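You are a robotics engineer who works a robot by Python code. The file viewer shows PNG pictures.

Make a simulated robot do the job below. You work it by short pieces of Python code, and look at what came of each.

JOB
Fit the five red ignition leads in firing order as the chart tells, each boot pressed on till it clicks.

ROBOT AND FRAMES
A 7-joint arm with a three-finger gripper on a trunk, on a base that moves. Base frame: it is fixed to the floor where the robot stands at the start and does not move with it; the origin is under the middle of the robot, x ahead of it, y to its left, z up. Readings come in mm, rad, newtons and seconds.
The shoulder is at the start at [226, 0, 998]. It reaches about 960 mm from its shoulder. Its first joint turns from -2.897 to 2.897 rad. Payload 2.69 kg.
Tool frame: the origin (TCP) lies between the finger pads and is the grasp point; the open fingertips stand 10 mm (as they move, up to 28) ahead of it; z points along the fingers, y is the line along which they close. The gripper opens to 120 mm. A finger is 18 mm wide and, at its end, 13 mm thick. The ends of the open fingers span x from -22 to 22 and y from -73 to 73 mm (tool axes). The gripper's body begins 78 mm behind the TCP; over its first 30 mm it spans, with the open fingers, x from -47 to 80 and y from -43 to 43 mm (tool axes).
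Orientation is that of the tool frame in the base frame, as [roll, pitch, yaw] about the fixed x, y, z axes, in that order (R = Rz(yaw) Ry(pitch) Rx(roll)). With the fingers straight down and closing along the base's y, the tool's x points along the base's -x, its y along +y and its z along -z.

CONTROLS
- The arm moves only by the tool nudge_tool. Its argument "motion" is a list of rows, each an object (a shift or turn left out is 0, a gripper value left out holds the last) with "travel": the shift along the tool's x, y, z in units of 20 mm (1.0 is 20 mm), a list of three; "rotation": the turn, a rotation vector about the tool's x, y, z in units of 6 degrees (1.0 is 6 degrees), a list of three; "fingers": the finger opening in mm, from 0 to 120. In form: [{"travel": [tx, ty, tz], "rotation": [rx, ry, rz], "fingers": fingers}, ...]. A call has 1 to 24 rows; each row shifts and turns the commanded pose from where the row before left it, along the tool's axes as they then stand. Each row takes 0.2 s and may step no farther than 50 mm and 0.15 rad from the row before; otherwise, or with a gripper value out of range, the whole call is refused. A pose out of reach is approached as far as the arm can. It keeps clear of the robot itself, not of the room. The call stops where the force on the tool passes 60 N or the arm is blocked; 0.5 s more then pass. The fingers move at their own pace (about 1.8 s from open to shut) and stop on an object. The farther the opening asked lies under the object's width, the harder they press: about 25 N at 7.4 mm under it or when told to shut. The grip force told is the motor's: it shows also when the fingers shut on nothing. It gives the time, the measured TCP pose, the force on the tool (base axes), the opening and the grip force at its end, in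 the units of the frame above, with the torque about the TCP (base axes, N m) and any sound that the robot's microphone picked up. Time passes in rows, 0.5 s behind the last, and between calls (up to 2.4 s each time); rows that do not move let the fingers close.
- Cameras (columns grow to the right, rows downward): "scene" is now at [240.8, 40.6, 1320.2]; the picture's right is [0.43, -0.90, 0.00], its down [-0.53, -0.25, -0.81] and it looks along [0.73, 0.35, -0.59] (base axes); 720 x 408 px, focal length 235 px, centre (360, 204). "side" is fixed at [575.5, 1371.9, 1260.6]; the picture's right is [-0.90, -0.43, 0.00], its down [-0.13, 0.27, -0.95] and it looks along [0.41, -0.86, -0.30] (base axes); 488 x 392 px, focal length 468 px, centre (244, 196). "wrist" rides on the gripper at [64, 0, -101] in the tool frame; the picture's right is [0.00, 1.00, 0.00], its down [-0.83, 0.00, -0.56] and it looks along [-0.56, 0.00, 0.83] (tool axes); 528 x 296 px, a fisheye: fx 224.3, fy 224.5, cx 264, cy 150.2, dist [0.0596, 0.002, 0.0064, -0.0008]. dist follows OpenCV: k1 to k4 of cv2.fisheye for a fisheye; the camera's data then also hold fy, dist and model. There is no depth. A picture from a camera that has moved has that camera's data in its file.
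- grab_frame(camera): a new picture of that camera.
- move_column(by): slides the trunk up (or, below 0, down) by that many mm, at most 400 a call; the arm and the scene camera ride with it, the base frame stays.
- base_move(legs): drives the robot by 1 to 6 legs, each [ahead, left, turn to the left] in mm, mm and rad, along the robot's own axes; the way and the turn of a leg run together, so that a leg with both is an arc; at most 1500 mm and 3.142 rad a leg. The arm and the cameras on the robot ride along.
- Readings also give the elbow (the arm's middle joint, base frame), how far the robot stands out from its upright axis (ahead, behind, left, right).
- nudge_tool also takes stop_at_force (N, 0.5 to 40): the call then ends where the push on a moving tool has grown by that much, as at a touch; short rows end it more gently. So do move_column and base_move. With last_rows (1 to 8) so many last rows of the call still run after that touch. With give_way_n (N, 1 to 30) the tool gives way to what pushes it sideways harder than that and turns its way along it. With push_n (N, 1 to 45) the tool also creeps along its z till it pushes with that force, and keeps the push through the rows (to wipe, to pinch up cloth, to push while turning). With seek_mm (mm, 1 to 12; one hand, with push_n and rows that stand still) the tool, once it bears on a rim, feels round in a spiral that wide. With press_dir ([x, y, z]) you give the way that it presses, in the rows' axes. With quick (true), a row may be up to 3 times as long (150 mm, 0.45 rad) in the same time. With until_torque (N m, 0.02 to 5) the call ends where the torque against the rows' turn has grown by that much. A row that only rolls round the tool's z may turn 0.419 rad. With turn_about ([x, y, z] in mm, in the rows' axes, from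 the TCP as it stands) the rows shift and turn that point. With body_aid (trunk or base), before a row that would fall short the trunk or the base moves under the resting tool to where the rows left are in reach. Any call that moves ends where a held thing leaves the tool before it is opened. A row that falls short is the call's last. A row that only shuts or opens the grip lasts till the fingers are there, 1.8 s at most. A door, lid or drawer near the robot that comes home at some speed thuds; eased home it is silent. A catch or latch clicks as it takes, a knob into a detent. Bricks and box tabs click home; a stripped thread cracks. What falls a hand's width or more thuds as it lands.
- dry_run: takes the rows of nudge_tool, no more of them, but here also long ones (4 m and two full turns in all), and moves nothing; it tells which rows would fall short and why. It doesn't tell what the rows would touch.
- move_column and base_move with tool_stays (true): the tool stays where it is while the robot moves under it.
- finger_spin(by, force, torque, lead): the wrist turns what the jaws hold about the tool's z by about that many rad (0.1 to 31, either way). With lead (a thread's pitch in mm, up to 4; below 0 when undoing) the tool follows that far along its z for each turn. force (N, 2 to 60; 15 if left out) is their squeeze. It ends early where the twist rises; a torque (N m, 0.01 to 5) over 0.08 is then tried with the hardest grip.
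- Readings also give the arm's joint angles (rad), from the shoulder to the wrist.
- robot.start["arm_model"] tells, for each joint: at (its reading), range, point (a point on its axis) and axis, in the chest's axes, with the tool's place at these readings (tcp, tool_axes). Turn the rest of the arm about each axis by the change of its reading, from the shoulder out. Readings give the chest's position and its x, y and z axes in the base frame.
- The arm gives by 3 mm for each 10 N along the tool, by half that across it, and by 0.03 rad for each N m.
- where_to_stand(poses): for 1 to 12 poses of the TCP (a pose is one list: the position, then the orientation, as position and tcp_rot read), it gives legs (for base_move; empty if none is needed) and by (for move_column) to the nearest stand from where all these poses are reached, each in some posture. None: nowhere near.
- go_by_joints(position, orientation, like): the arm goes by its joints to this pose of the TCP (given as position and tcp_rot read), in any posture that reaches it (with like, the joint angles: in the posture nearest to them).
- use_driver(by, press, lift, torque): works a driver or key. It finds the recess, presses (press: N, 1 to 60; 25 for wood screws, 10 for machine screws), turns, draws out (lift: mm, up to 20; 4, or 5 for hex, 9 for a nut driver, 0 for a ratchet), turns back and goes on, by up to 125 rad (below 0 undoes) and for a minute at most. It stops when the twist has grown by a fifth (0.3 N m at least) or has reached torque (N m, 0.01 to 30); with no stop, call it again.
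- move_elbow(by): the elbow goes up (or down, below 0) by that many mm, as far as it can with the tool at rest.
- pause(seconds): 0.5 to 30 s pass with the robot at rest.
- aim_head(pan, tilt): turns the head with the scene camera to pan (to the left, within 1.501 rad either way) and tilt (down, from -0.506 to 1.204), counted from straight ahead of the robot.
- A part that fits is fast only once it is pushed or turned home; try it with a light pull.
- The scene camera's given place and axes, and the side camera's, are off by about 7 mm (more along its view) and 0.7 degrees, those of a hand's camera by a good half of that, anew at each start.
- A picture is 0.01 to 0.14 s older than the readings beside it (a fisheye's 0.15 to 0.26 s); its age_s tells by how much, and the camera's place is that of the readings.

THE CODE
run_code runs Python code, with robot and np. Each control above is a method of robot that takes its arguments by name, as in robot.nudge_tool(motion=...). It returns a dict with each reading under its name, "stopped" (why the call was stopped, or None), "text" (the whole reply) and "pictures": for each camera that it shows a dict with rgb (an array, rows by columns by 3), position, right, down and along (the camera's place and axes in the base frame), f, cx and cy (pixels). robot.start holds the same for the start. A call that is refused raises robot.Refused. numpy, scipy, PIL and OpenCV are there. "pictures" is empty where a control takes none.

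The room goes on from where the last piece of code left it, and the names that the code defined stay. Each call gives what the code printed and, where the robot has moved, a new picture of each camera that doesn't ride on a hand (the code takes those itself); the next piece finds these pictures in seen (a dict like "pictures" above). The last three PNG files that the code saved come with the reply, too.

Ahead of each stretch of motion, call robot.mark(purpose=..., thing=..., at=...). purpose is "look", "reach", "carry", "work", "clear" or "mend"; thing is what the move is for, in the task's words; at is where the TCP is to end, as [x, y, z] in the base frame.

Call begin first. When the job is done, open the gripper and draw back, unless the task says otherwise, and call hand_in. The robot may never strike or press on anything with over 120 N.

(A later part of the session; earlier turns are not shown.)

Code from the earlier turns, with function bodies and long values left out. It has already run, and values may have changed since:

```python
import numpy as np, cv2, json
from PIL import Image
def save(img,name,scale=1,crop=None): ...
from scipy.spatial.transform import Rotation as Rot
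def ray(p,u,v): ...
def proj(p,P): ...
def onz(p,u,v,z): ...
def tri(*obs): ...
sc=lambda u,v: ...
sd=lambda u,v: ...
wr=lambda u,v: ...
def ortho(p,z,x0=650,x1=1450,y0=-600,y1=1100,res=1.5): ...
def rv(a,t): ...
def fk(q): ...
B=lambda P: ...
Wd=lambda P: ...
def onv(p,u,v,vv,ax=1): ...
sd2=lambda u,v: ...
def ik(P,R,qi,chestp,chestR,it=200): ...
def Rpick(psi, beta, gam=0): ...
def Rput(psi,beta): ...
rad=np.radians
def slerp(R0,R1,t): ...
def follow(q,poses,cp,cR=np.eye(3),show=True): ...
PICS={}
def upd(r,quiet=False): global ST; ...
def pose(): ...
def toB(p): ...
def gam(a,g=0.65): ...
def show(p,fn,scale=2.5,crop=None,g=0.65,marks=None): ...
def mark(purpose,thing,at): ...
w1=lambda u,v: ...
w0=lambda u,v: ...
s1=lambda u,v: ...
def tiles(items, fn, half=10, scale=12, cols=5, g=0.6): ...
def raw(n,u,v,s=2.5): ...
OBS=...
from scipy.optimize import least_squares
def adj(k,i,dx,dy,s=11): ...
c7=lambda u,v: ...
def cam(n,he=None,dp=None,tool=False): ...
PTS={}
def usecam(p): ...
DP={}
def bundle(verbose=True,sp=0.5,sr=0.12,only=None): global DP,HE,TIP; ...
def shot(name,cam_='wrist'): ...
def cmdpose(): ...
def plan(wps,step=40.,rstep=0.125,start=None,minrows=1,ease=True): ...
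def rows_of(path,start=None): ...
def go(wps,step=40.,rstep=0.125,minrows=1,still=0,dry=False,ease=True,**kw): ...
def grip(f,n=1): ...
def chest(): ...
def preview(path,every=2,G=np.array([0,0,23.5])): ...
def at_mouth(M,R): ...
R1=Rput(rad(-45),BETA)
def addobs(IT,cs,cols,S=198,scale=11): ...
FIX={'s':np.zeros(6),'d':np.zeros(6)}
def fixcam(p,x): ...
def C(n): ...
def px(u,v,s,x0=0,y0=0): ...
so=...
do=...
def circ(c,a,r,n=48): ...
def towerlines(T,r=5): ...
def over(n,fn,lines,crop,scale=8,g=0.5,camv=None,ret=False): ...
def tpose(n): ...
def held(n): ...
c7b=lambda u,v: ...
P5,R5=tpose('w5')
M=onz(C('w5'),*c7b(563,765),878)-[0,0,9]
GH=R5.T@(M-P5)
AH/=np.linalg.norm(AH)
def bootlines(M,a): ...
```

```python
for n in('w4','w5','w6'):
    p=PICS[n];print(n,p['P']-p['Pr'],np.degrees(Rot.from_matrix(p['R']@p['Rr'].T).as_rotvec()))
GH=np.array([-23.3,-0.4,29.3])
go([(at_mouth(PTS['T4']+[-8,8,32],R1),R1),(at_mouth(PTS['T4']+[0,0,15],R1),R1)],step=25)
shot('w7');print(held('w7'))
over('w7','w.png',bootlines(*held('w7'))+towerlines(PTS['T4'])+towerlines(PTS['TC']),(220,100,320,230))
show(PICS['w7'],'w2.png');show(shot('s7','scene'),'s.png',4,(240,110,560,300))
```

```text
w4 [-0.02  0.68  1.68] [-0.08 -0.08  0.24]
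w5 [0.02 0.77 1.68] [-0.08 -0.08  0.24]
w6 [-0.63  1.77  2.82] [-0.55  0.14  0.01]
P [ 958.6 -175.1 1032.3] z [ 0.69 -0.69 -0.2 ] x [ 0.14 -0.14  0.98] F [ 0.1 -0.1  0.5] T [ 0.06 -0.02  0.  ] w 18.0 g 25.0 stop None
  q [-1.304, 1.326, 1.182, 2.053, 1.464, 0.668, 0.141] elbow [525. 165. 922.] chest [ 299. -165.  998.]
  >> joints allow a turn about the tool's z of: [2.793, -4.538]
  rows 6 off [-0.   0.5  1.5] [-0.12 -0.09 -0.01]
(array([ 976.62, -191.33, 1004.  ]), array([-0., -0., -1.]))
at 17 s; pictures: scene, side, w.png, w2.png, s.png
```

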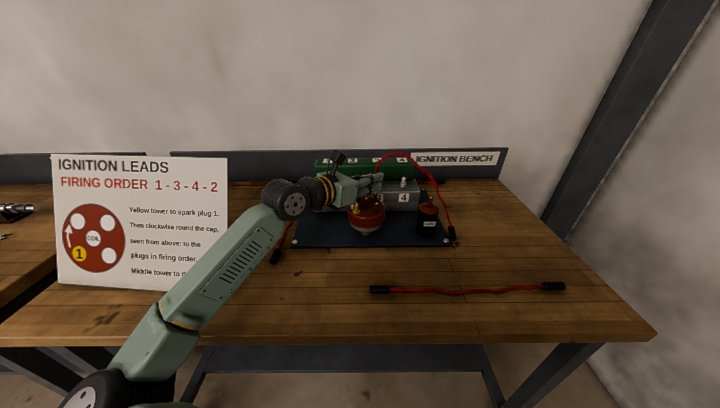

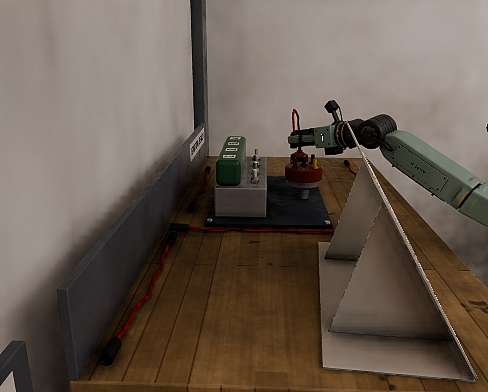

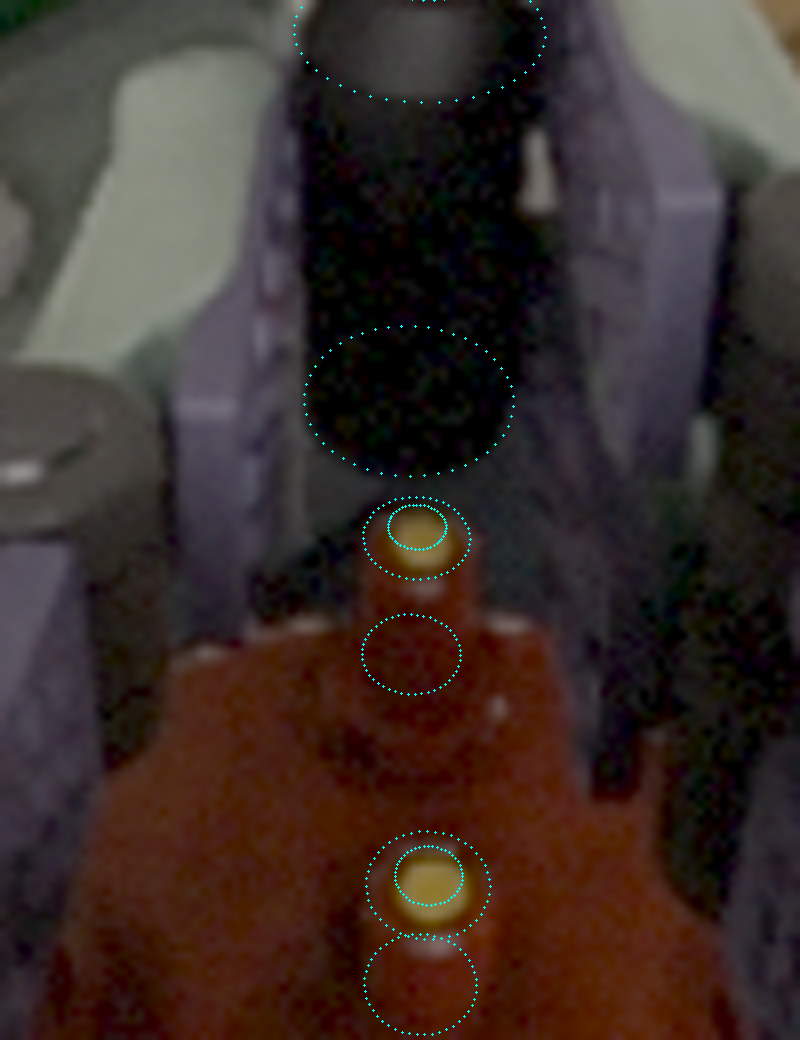

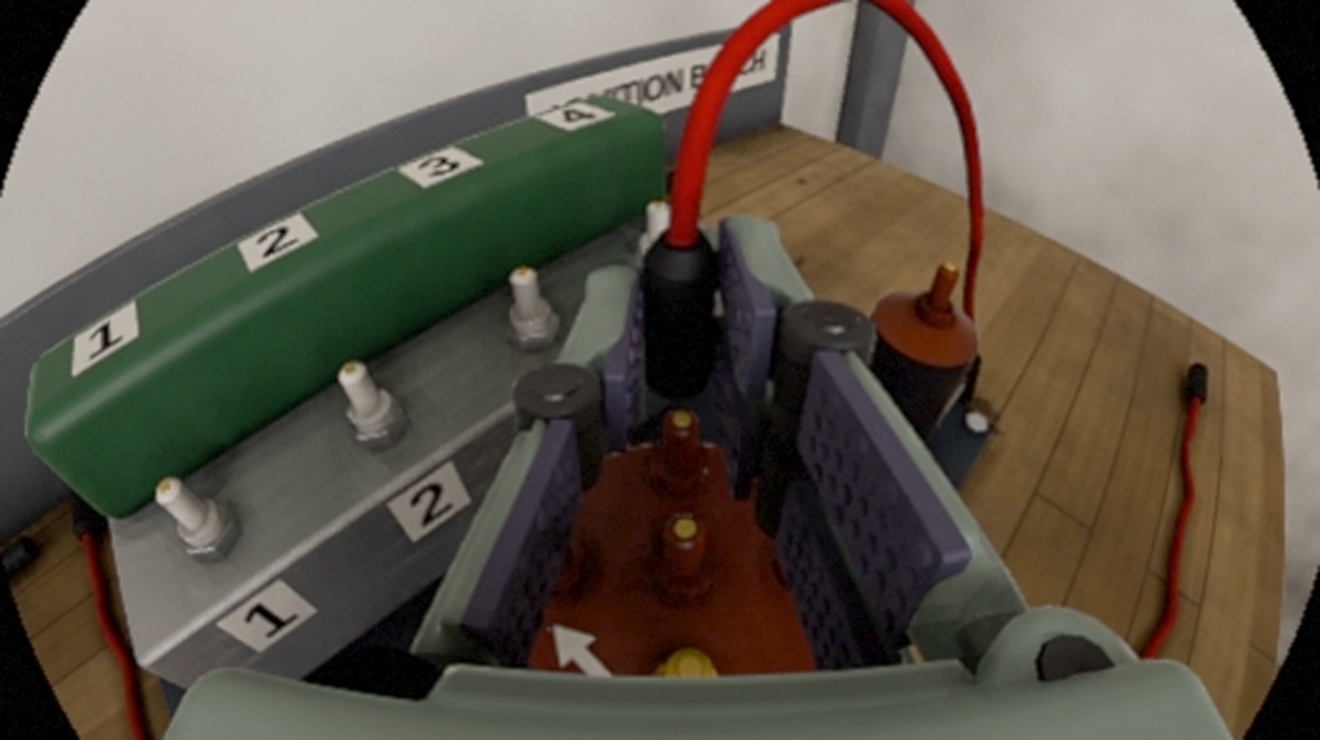

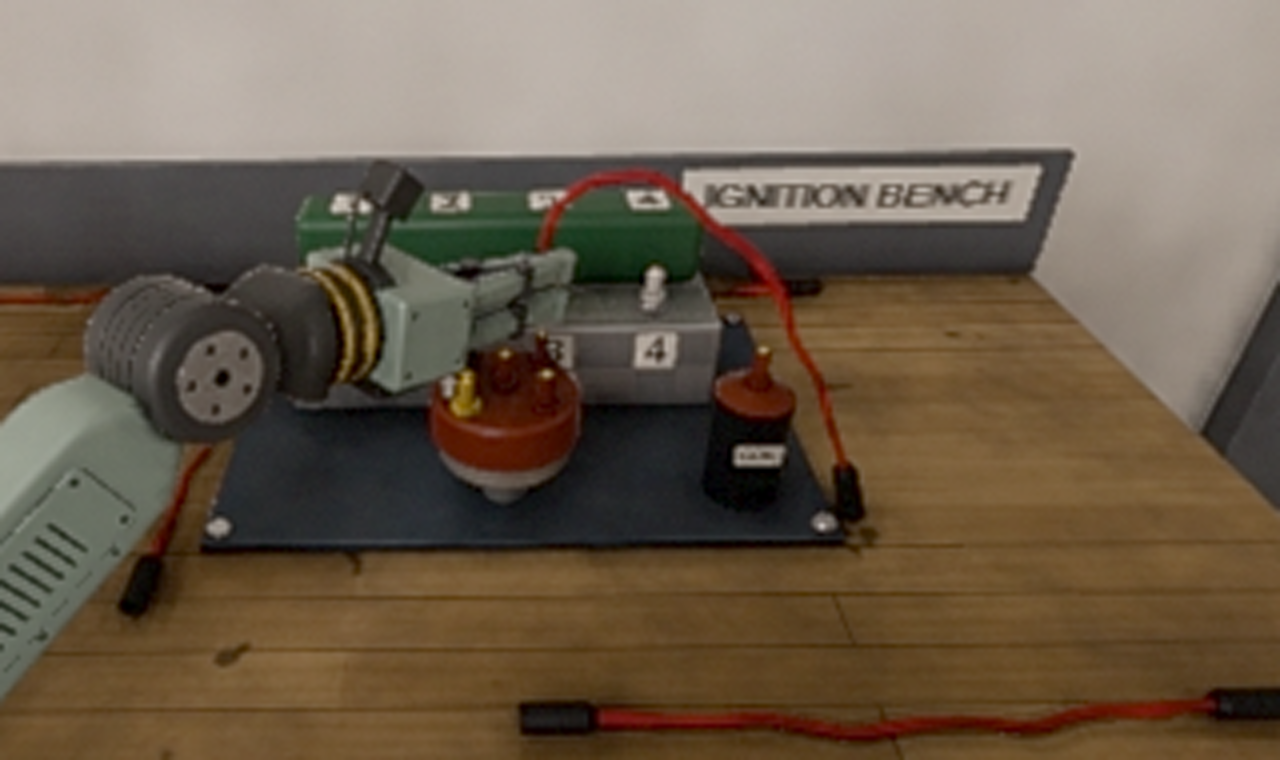

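```python
def brass(n,k,uv=None,win=5):
    im=cv2.GaussianBlur(PICS[n]['rgb'].astype(np.float32),(0,0),0.6)
    if uv is None:uv=proj(C(n),PTS[k])[0]
    sc_=im[...,1] if k[0]!='P' else (im[...,0]+im[...,1])/2-im[...,2]-0.6*np.maximum(im[...,1]-im[...,0],0)*3
    u0,v0=int(round(uv[0])),int(round(uv[1]))
    for it in range(2):
        w_=sc_[v0-win:v0+win+1,u0-win:u0+win+1];m=np.clip(w_-(0.6*w_.max()+0.4*np.percentile(w_,30)),0,None);m=np.minimum(m,m.max()*0.5)
        yy,xx=np.mgrid[-win:win+1,-win:win+1];u=u0+(m*xx).sum()/m.sum();v=v0+(m*yy).sum()/m.sum();u0,v0=int(round(u)),int(round(v))
    return [n,u,v,k]
IT=[brass('w7',k) for k in('T4','TC','CO','P1','P2','P3','P4','sFR')]+[['w6',*OBS['P2'][0][1:],'P2']]+[raw('w7',143,661)+['bc']]
tiles(IT,'t.png',half=9,scale=11,cols=5)
```

```text
at 17 s; pictures: t.png
```

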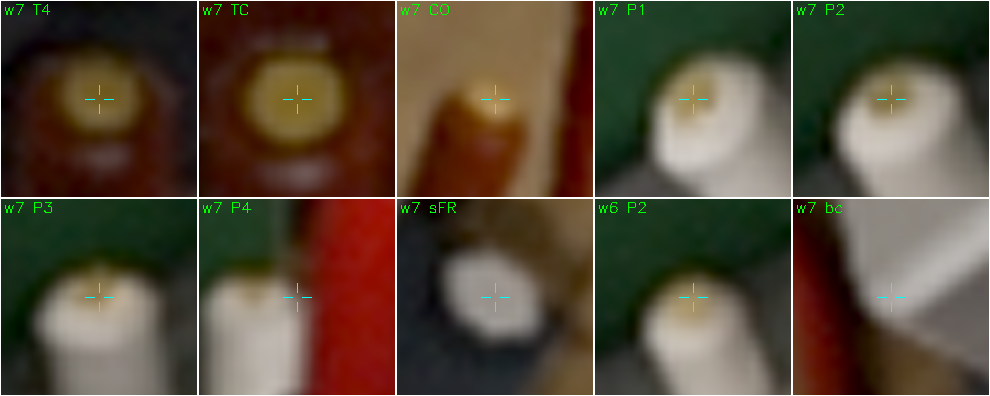

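```python
addobs(IT,[(100,94),(295,99),(488,96),(692,96),(891,96),(98,285),(255,287),(493,295),None,(872,318)],5)
bundle(sp=0.8,sr=0.2,only=('T1','T3','T4','TC','CO','P1','P2','P3','P4'))
M,a=held('w7');print('mouth-T4',M-PTS['T4'],a)
```

```text
HE [-1.2  -4.04  2.83  0.43 -0.48 -0.07] sd [0.57 0.47 0.81 0.15 0.16 0.18] tip 27.43 cost 13.3
CO [ 951.4 -337.3  986.4] sd [0.9 0.9 1. ] res [0.  0.1 0.2 0.3]
T1 [ 923.2 -140.9  986.8] sd [0.8 0.6 0.9] res [0.  0.1 0.1]
T3 [ 976.  -139.4  986. ] sd [1.9 1.1 1.1] res [0. 0.]
T4 [ 975.3 -191.9  986.5] sd [0.9 0.6 0.9] res [0.2 0.2 0.3 0.2]
TC [ 949.1 -166.2  986.8] sd [0.8 0.6 0.9] res [0.  0.1 0.1]
P1 [1079.1  -43.8  979.7] sd [2.5 1.1 1.4] res [0.3 0.2 0.4]
P2 [1078.1 -124.9  981.4] sd [5.7 1.  4.4] res [0.3 0.2]
P3 [1081.  -205.8  980.1] sd [1.9 1.  1.3] res [0.1 0.2 0.1]
P4 [1075.1 -279.6  985. ] sd [9.2 8.7 7.2] res [0.1 0.1]
tool [ 1.32  0.43 -0.29 -0.18 -0.2  -0.13]
{'w0': array([-0.3, -0. ,  0.2, -0. ,  0. ,  0.1]), 'w1': array([-0.3,  0.5, -0.1,  0. , -0. ,  0. ]), 'w2': array([ 0.9, -1.8,  0.4, -0.1, -0.2, -0.9]), 'w3': array([-0.1, -0.4,  0.3,  0. ,  0. , -0. ]), 'w6': array([-0.2,  0.3, -0.8,  0. ,  0. , -0. ]), 'w7': array([ 0.4, -0. ,  0.3,  0. , -0. ,  0. ])}
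mouth-T4 [ 1.75  0.59 17.78] [-0. -0. -1.]
at 17 s; pictures: none, as the robot has not moved
```

```python
mark('work','lead boot onto the far right tower',at_mouth(PTS['T4']-[0,0,20],R1))
Pc,Rc=cmdpose();d=M-PTS['T4']
Pa=Pc-[d[0],d[1],0]
OFFM=M-Pc     # mouth = commanded TCP + OFFM
r=go([(Pa-[0,0,10],Rc),(Pa-[0,0,42],Rc)],step=2.0,stop_at_force=5)
print('mouth z',(pose()[0]+Rc@GH))
shot('w8');over('w8','w.png',bootlines(*held('w8'))+towerlines(PTS['T4'])+towerlines(PTS['TC']),(220,100,320,230))
```

```text
P [ 956.1 -175.4 1005.4] z [ 0.69 -0.69 -0.2 ] x [ 0.14 -0.14  0.98] F [-1.4  0.1 -3. ] T [0.12 0.03 0.03] w 18.0 g 25.0 stop stopped in row 16: the force on the tool changed by as much as was asked; the commanded pose now lies on the row's line, as far along as the tool got
  q [-1.328, 1.278, 1.23, 2.077, 1.499, 0.648, 0.168] elbow [513. 162. 906.] chest [ 299. -167.  998.]
  >> joints allow a turn about the tool's z of: [2.793, -4.887]
  >> stopped in row 16: the force on the tool changed by as much as was asked; the commanded pose now lies on the row's line, as far along as the tool got
  rows 22 off [-0.8  0.8 16.6] [-0.18 -0.19 -0.  ]
mouth z [ 973.23 -191.94  976.52]
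at 21 s; pictures: scene, side, w.png
```

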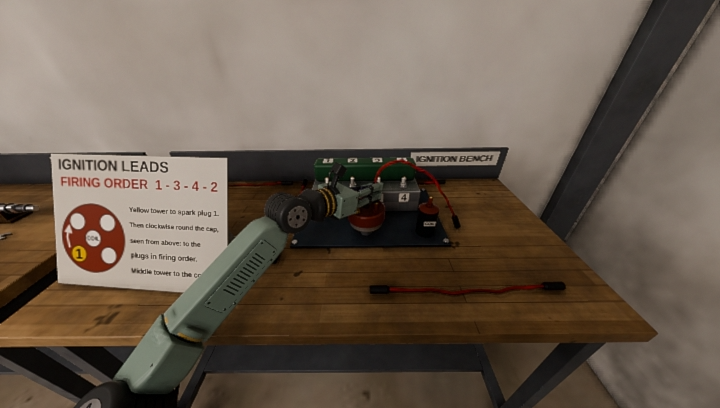

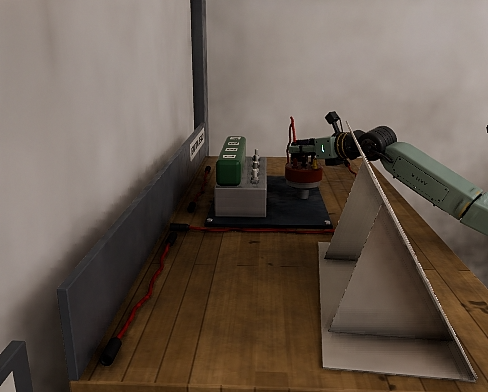

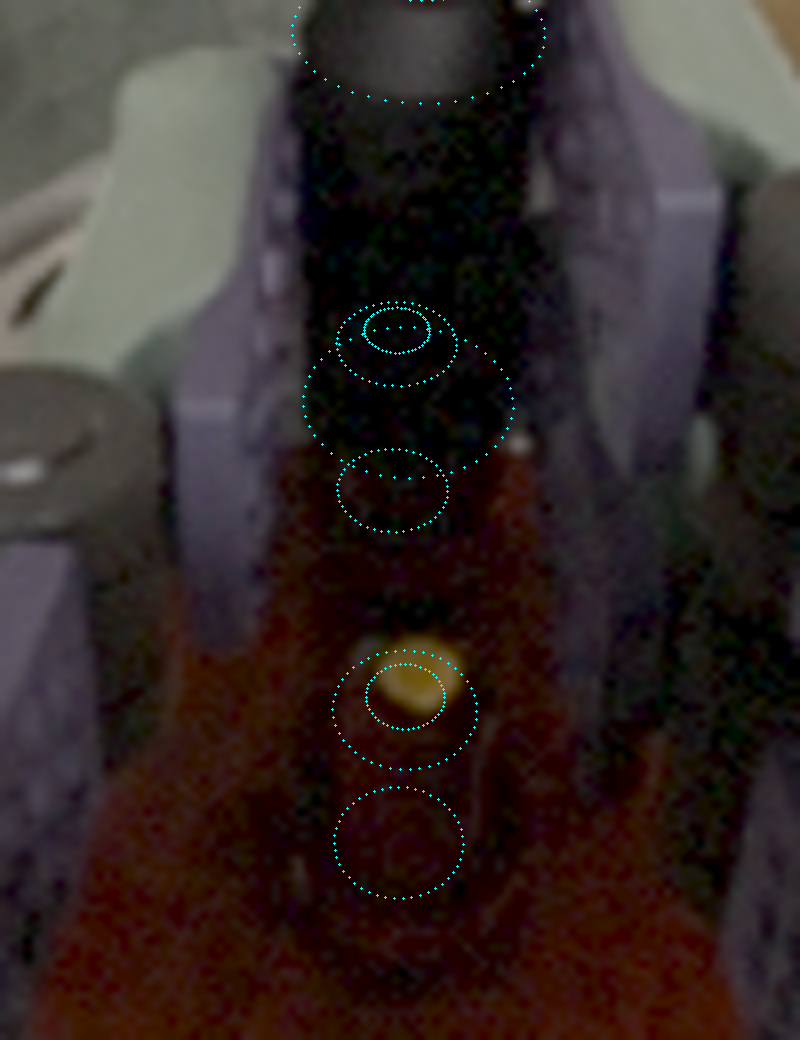

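```python
Pc,Rc=cmdpose()
r=go([(Pc-[0,0,14],Rc)],step=1.2,stop_at_force=22)
print(r['text'])
print('mouth',(pose()[0]+Rc@GH))
shot('w9');over('w9','w.png',bootlines(*held('w9'))+towerlines(PTS['T4'])+towerlines(PTS['TC']),(220,80,320,210))
```

```text
P [ 956.2 -176.3  998.9] z [ 0.7  -0.69 -0.19] x [ 0.13 -0.14  0.98] F [ 2.7 -0.8 11.8] T [-0.19 -0.27  0.04] w 18.0 g 25.4 stop None
  q [-1.337, 1.251, 1.248, 2.084, 1.511, 0.628, 0.187] elbow [510. 164. 894.] chest [ 299. -166.  998.]
  >> joints allow a turn about the tool's z of: [2.793, -5.061]
  rows 12 off [ 0.1 -0.9  7.5] [-0.52 -0.87  0.15]
time_s: 23.5
position: [954.3, 186.2, 998.9]
tcp_rot: [-3.118, -1.383, -0.431]
contact_force: [2.8, 0.2, 11.8]
ft_torque: [-0.08, -0.32, 0.04]
width: 18.0
grasp_force: 25.4
joint angles: [-1.337, 1.251, 1.248, 2.084, 1.511, 0.628, 0.187]
elbow: [414.8, 339.7, 893.8]
joints allow a turn about the tool's z of: [2.793, -5.061]
trunk travel left (down, up): [-575.0, 38.0]
robot x, y, heading: [222.2, -87.2, 0.376]
stands out: [818.0, 306.0, 406.0, 306.0]
chest position: [338.7, -45.1, 998.5]
chest axes: [[0.93, 0.3675, 0.0009], [-0.3675, 0.93, 0.0], [-0.0009, -0.0004, 1.0]]
head pan, tilt: [0.0, 0.6]
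mouth [ 973.4  -192.92  970.13]
at 24 s; pictures: scene, side, w.png
```

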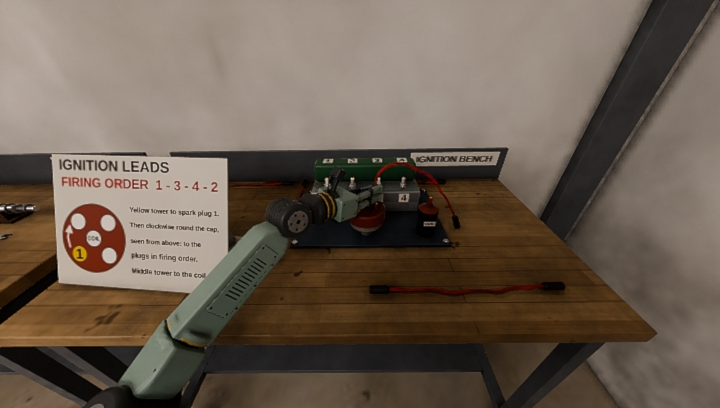

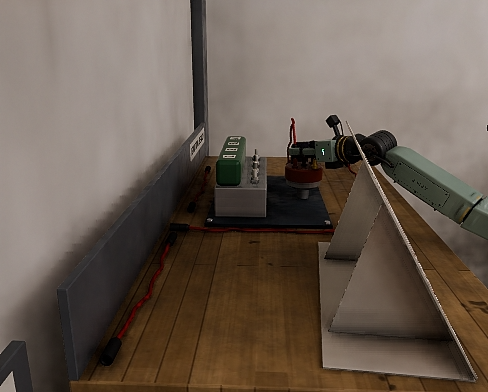

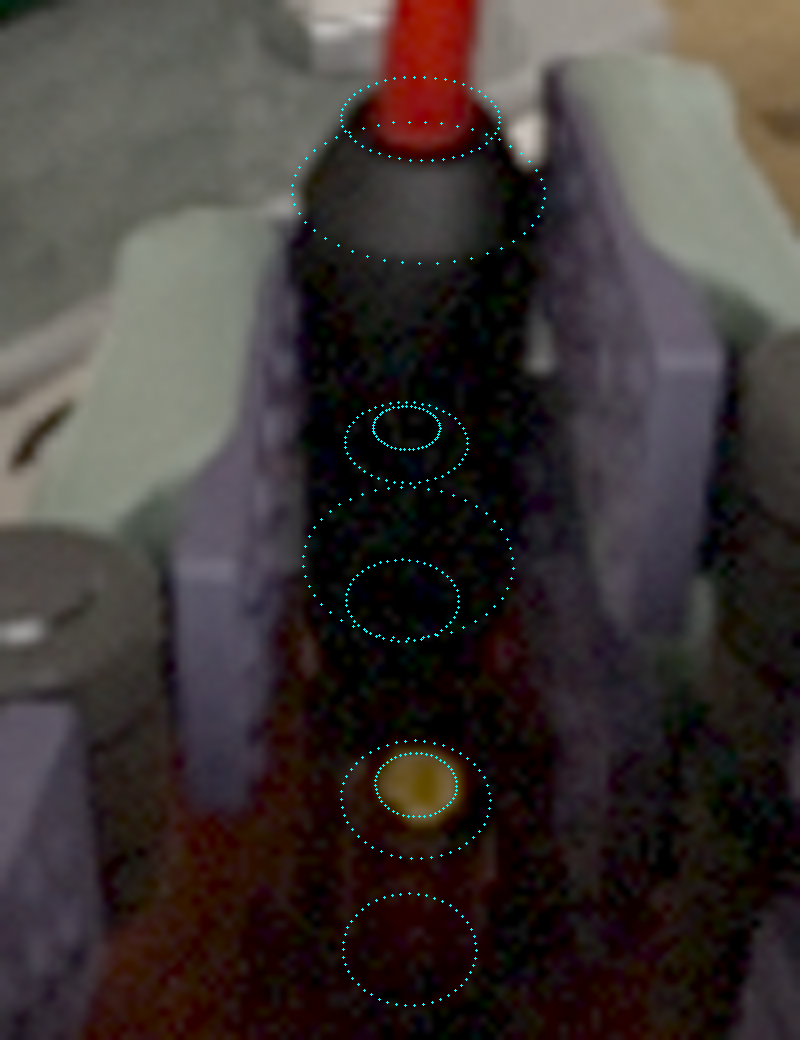

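```python
Pc,Rc=cmdpose()
r=go([(Pc-[0,0,8],Rc)],step=1.0,stop_at_force=13)
print('mouth',(pose()[0]+pose()[1]@GH), [k for k in r if k not in robot.start])
shot('w10');over('w10','w.png',bootlines(*held('w10'))+towerlines(PTS['T4'])+towerlines(PTS['TC']),(220,80,320,210))
```

```text
P [ 956.3 -175.1  995.1] z [ 0.7  -0.69 -0.18] x [ 0.12 -0.13  0.98] F [ 5.1 -2.8 22.2] T [-0.38 -0.34  0.  ] w 18.0 g 25.4 stop None
  q [-1.342, 1.234, 1.258, 2.086, 1.515, 0.618, 0.202] elbow [510. 161. 890.] chest [ 298. -166.  999.]
  >> joints allow a turn about the tool's z of: [2.793, -5.236]
  >> heard: snap
  rows 9 off [ 0.2  0.2 11.7] [-0.91 -1.36  0.31]
mouth [ 974.29 -192.15  967.01] ["joints allow a turn about the tool's z of", 'heard']
at 26 s; pictures: scene, side, w.png
```

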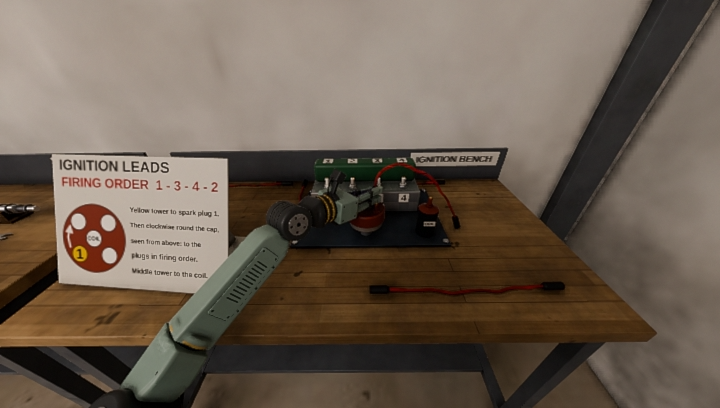

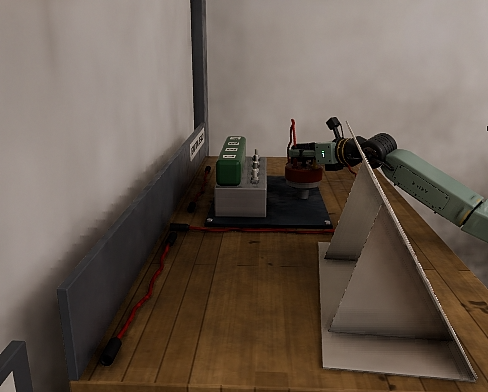

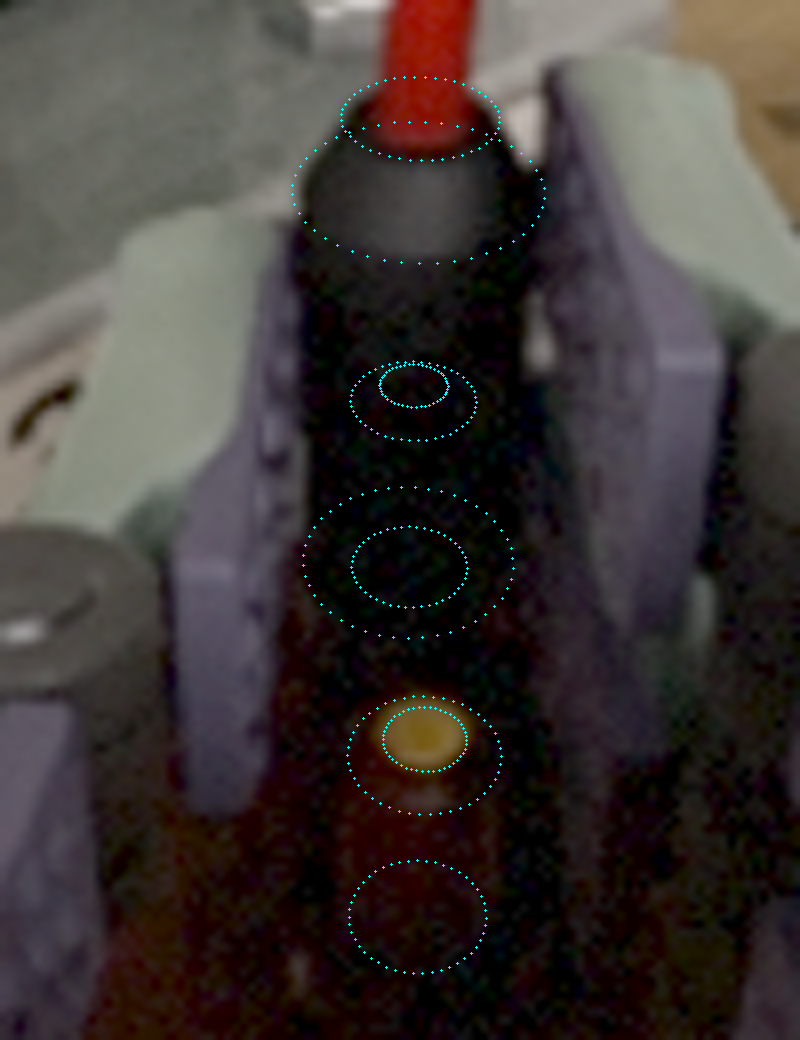

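```python
Pc,Rc=cmdpose();Ps=pose()[0]
r=go([((Pc[0],Pc[1],Ps[2]+4.5),Rc)],step=3.0,still=2)
print('mouth',(pose()[0]+pose()[1]@GH))
```

```text
P [ 956.9 -176.4  998. ] z [ 0.69 -0.69 -0.21] x [ 0.15 -0.15  0.98] F [  0.2  -0.2 -10.1] T [0.14 0.1  0.02] w 18.0 g 25.3 stop None
  q [-1.332, 1.274, 1.241, 2.08, 1.504, 0.649, 0.169] elbow [514. 161. 904.] chest [ 301. -166.  998.]
  >> mean force: [0.27, 0.03, -10.2]
  >> joints allow a turn about the tool's z of: [2.793, -5.061]
  rows 6 off [ 0.8 -1.1 -1.6] [0.47 0.51 0.05]
mouth [ 973.85 -192.84  968.94]
at 27 s; pictures: scene, side
```

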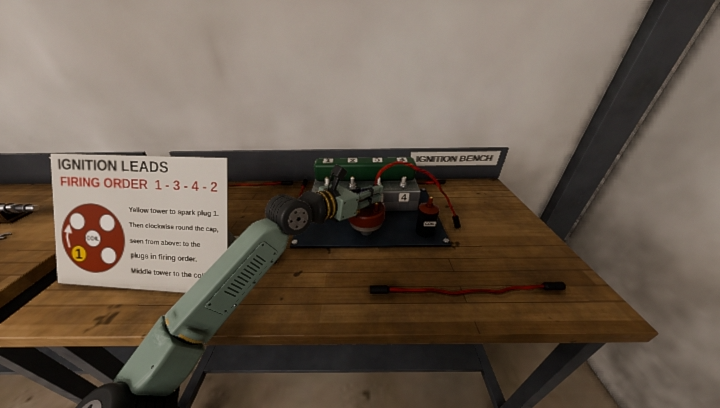

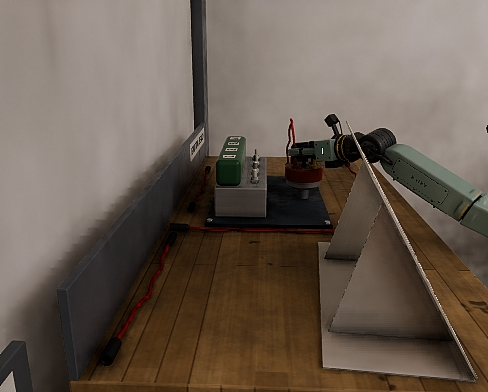

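```python
Pc,Rc=cmdpose();h=np.array([np.cos(rad(-45)),np.sin(rad(-45)),0])
mark('clear','lead boot on the far right tower',Pc-45*h+[0,0,55])
grip(23)
go([(Pc-12*h+[0,0,18],Rc),(Pc-45*h+[0,0,55],Rc,34)],step=25)
show(shot('w11'),'w.png');show(shot('s11','scene'),'s.png',6,(320,130,520,270));show(shot('d11','side'),'d.png',5,(190,80,400,250))
```

```text
P [ 957.5 -176.2  998.6] z [ 0.69 -0.69 -0.21] x [ 0.15 -0.15  0.98] F [-0.3  0.  -1. ] T [-0.02 -0.01 -0.03] w 23.4 g 0.1 stop None
  q [-1.33, 1.276, 1.241, 2.079, 1.506, 0.649, 0.168] elbow [515. 164. 905.] chest [ 300. -167.  998.]
  >> mean force: [0.18, 0.3, -1.91]
  >> joints allow a turn about the tool's z of: [2.793, -5.061]
P [ 925.1 -143.2 1056.8] z [ 0.7  -0.69 -0.21] x [ 0.15 -0.15  0.98] F [ 0.9 -0.  -0.2] T [ 0.01  0.01 -0.01] w 34.1 g 0.0 stop None
  q [-1.398, 1.325, 1.107, 2.096, 1.36, 0.744, 0.183] elbow [490. 178. 926.] chest [ 300. -167.  998.]
  >> joints allow a turn about the tool's z of: [2.793, -4.189]
  rows 6 off [0.9 0.4 2.2] [0.37 0.12 0.44]
at 31 s; pictures: scene, side, w.png, s.png, d.png
```

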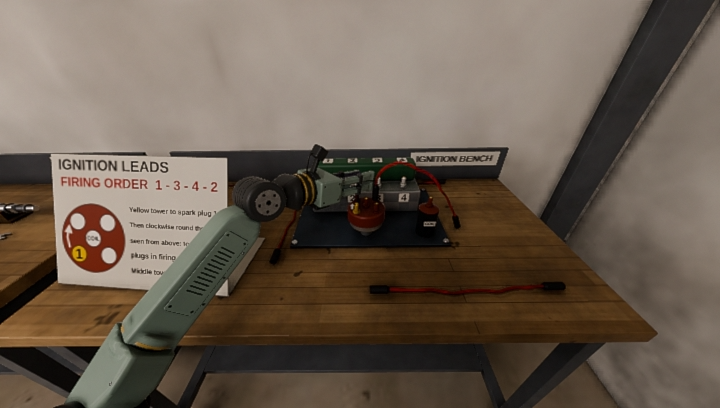

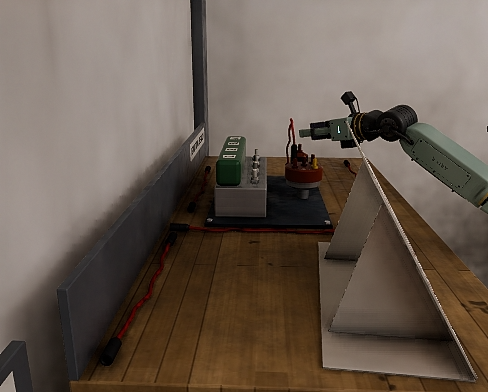

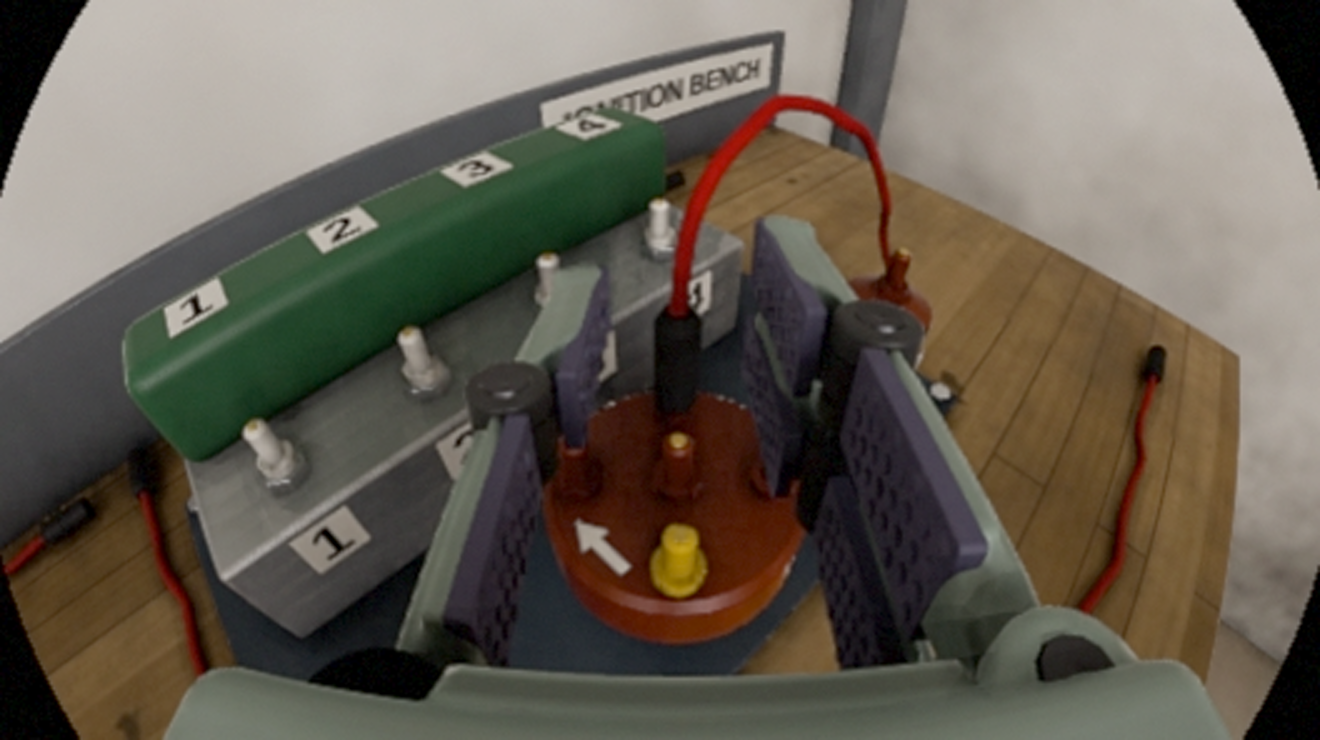

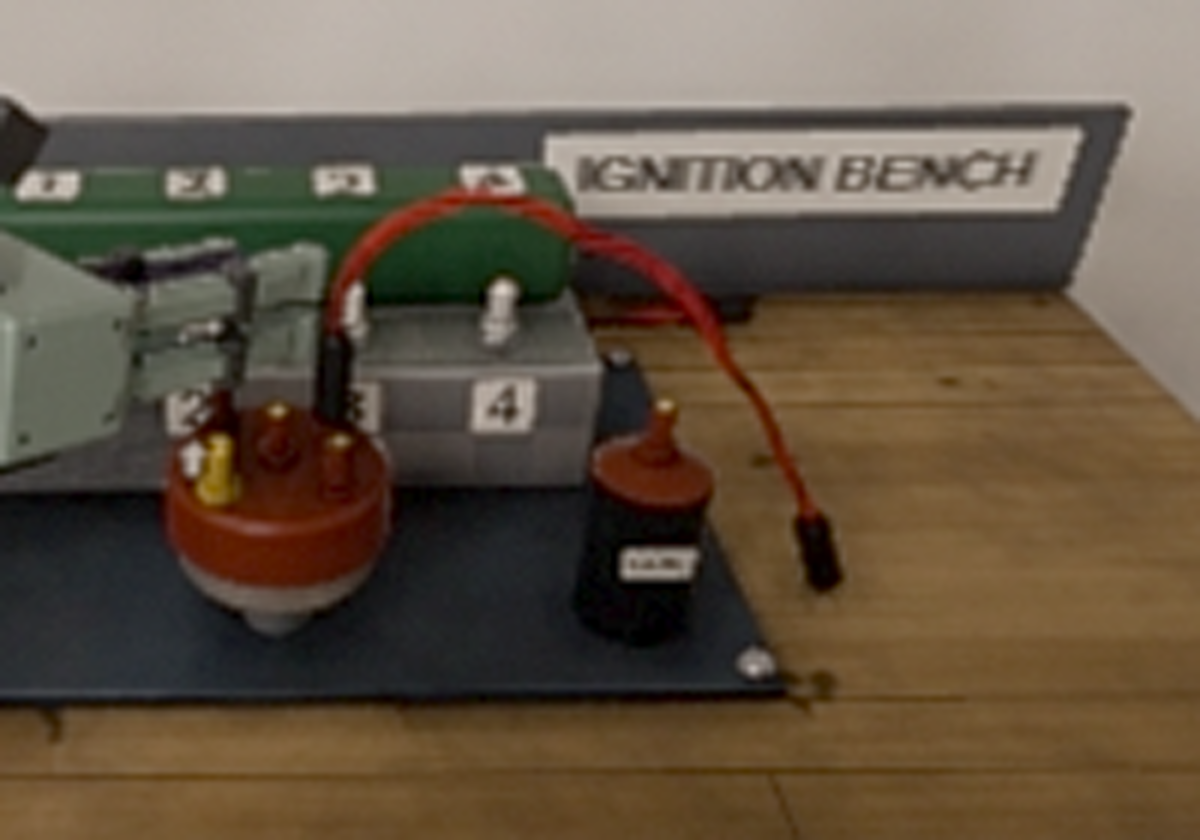

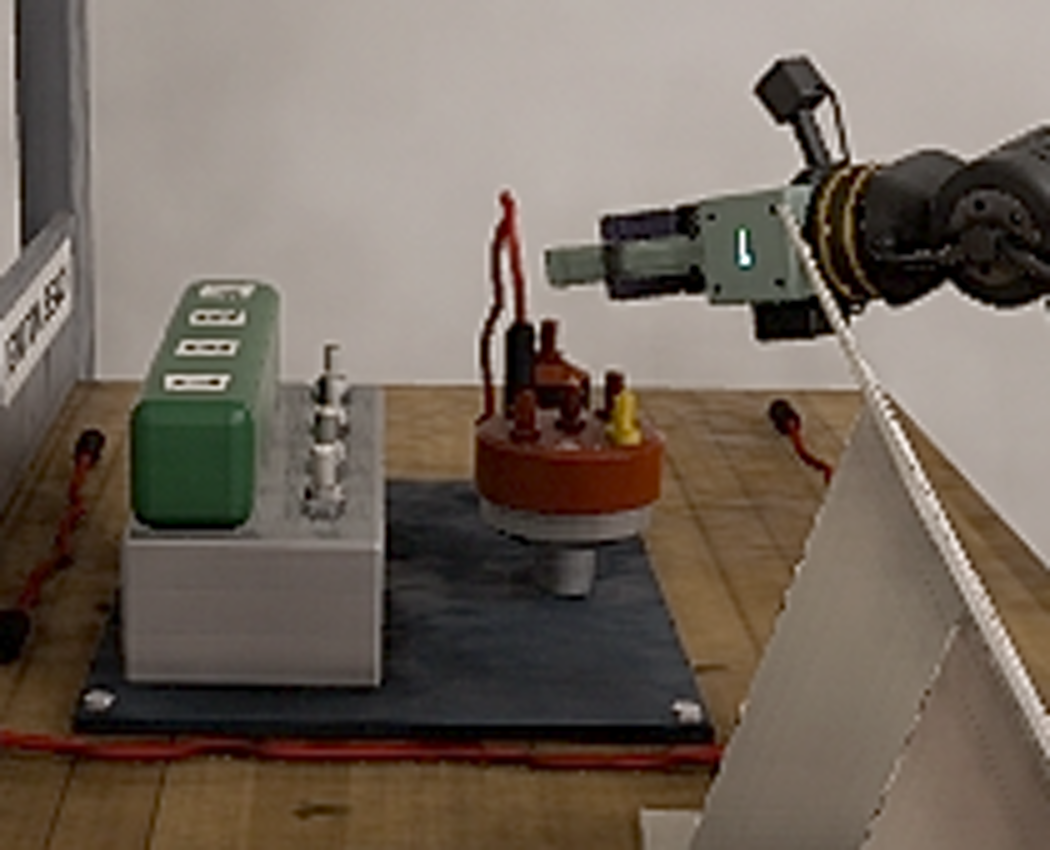

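```python
s11=lambda u,v:(C('s11'),*px(u,v,6,320,130))
Mf=onz(*s11(826,578),865);print('mouth',Mf)
o,d=ray(*s11(809,515))
for uu in(965,975,985,995,1005):
    Pt=o+d*(uu-o[0])/d[0];print(uu,Pt,np.linalg.norm(Pt-Mf),(Mf-Pt)/np.linalg.norm(Mf-Pt))
print(tri(s11(480,198),(C('d11'),*px(506,196,5,190,80))))
print(onv(C('d11') if False else PICS['d11'],0,0,0) if False else '')
o,d=ray(C('d11'),*px(486,415,5,190,80));print([ (o+d*(vv-o[1])/d[1]).round() for vv in(-410,-430,-450)])
def Rgrasp(a,psi,beta):
    a=np.array(a,float)/np.linalg.norm(a);h=np.array([np.cos(psi),np.sin(psi),0]);h=h-(h@a)*a;h/=np.linalg.norm(h)
    z=np.cos(beta)*h+np.sin(beta)*a;x=-np.cos(beta)*a+np.sin(beta)*h
    return np.stack([x,np.cross(z,x),z],1)
def GHof(beta,zg=19.5,L=27.5):
    ah=np.array([-np.cos(beta),0,np.sin(beta)]);return np.array([0,0,zg])+L*ah,ah
B2=rad(30);GH,AH=GHof(B2);print(GH)
a0=np.array([0.0,-0.42,-0.9]);R2=Rgrasp(a0,rad(0),B2);Pg=Mf-R2@GH;Ppre=Pg-R2[:,2]*65+[0,0,10]
Pc,Rc=cmdpose()
wps=[((868,-230,1045),slerp(Rc,R2,0.35)),((868,-360,1000),slerp(Rc,R2,0.8)),(Ppre,R2,48)]
print(Ppre);path=go(wps,dry=True);preview(path)
```

```text
mouth [ 982.08 -445.12  865.  ]
965 [ 965.   -419.63  917.83] 61.09703271037861 [ 0.28 -0.42 -0.86]
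975 [ 975.   -424.48  910.29] 50.274036922954366 [ 0.14 -0.41 -0.9 ]
985 [ 985.   -429.32  902.74] 41.022658183027744 [-0.07 -0.39 -0.92]
995 [ 995.   -434.16  895.2 ] 34.62638435681582 [-0.37 -0.32 -0.87]
1005 [1005.   -439.    887.65] 32.800347806140806 [-0.7  -0.19 -0.69]
(array([ 983.81, -252.54, 1073.86]), [0.9, 0.9])

[array([ 984., -410.,  911.]), array([ 983., -430.,  907.]), array([ 983., -450.,  902.])]
[-23.82   0.    33.25]
[ 908.9  -415.63  938.21]
12 every row is in reach
0 boot [ 933. -167. 1050.] a [ 0.21 -0.23 -0.95] z [ 0.71 -0.68 -0.21] wrist [ 750.    8. 1103.] elb [483. 179. 929.] [-1.42  1.34  1.12  2.15  1.4   0.71  0.1 ] e0.00
2 boot [ 895. -213. 1044.] a [ 0.16 -0.25 -0.95] z [ 0.77 -0.59 -0.24] wrist [ 695.  -61. 1106.] elb [468. 188. 976.] [-1.47  1.47  1.17  2.38  1.8   0.65 -0.57] e0.00
4 boot [ 888. -280. 1030.] a [ 0.09 -0.3  -0.95] z [ 0.83 -0.46 -0.3 ] wrist [ 671. -160. 1106.] elb [552. 162. 992.] [-1.23  1.51  1.15  2.51  2.23  0.99 -1.23] e0.00
6 boot [ 888. -346. 1003.] a [ 0.04 -0.35 -0.93] z [ 0.86 -0.35 -0.36] wrist [ 664. -257. 1097.] elb [ 649.   96. 1016.] [-0.9   1.59  1.22  2.49  2.4   1.35 -1.63] e0.00
8 boot [ 904. -400.  960.] a [ 0.01 -0.4  -0.92] z [ 0.87 -0.25 -0.43] wrist [ 679. -335. 1070.] elb [ 709.   21. 1015.] [-0.64  1.6   1.35  2.38  2.51  1.54 -1.87] e0.00
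10 boot [ 926. -418.  932.] a [ 0.   -0.42 -0.91] z [ 0.87 -0.22 -0.45] wrist [ 702. -363. 1048.] elb [ 723.   -4. 1003.] [-0.56  1.57  1.42  2.28  2.57  1.55 -1.92] e0.00
11 boot [ 929. -421.  928.] a [-0.   -0.42 -0.91] z [ 0.87 -0.21 -0.45] wrist [ 705. -366. 1045.] elb [ 725.   -7. 1001.] [-0.55  1.56  1.43  2.27  2.58  1.55 -1.92] e0.00
at 31 s; pictures: scene, side
```

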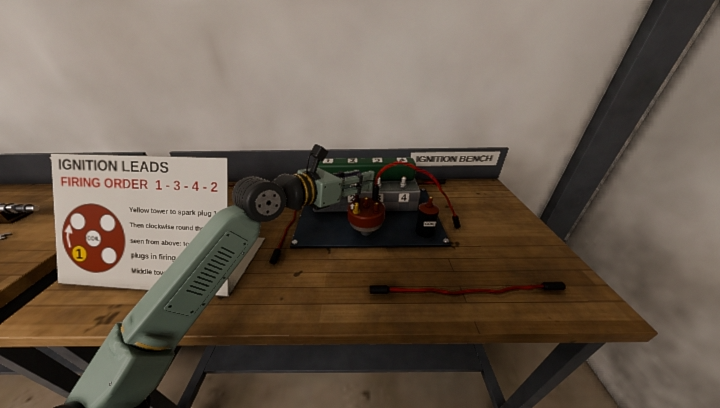

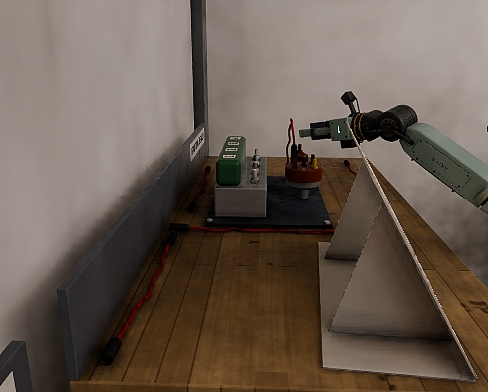

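```python
mark('reach','free boot of the far right tower lead',Pg)
go(wps)
show(shot('w12'),'w.png');show(shot('s12','scene'),'s.png',6,(320,130,520,270))
over('w12','w2.png',bootlines(Mf,a0/np.linalg.norm(a0)),(210,60,330,190))
```

```text
P [ 911.3 -417.4  937.3] z [ 0.86 -0.21 -0.46] x [0.5  0.36 0.79] F [-0.1  0.  -0.4] T [-0.03 -0.01 -0.01] w 48.4 g 0.0 stop None
  q [-0.541, 1.562, 1.412, 2.258, 2.566, 1.555, -1.908] elbow [724.  -8. 996.] chest [ 300. -167.  994.]
  >> joints allow a turn about the tool's z of: [5.411, -1.571]
  rows 12 off [ 2.4 -1.7 -0.9] [0.31 0.25 0.04]
at 34 s; pictures: scene, side, w.png, s.png, w2.png
```

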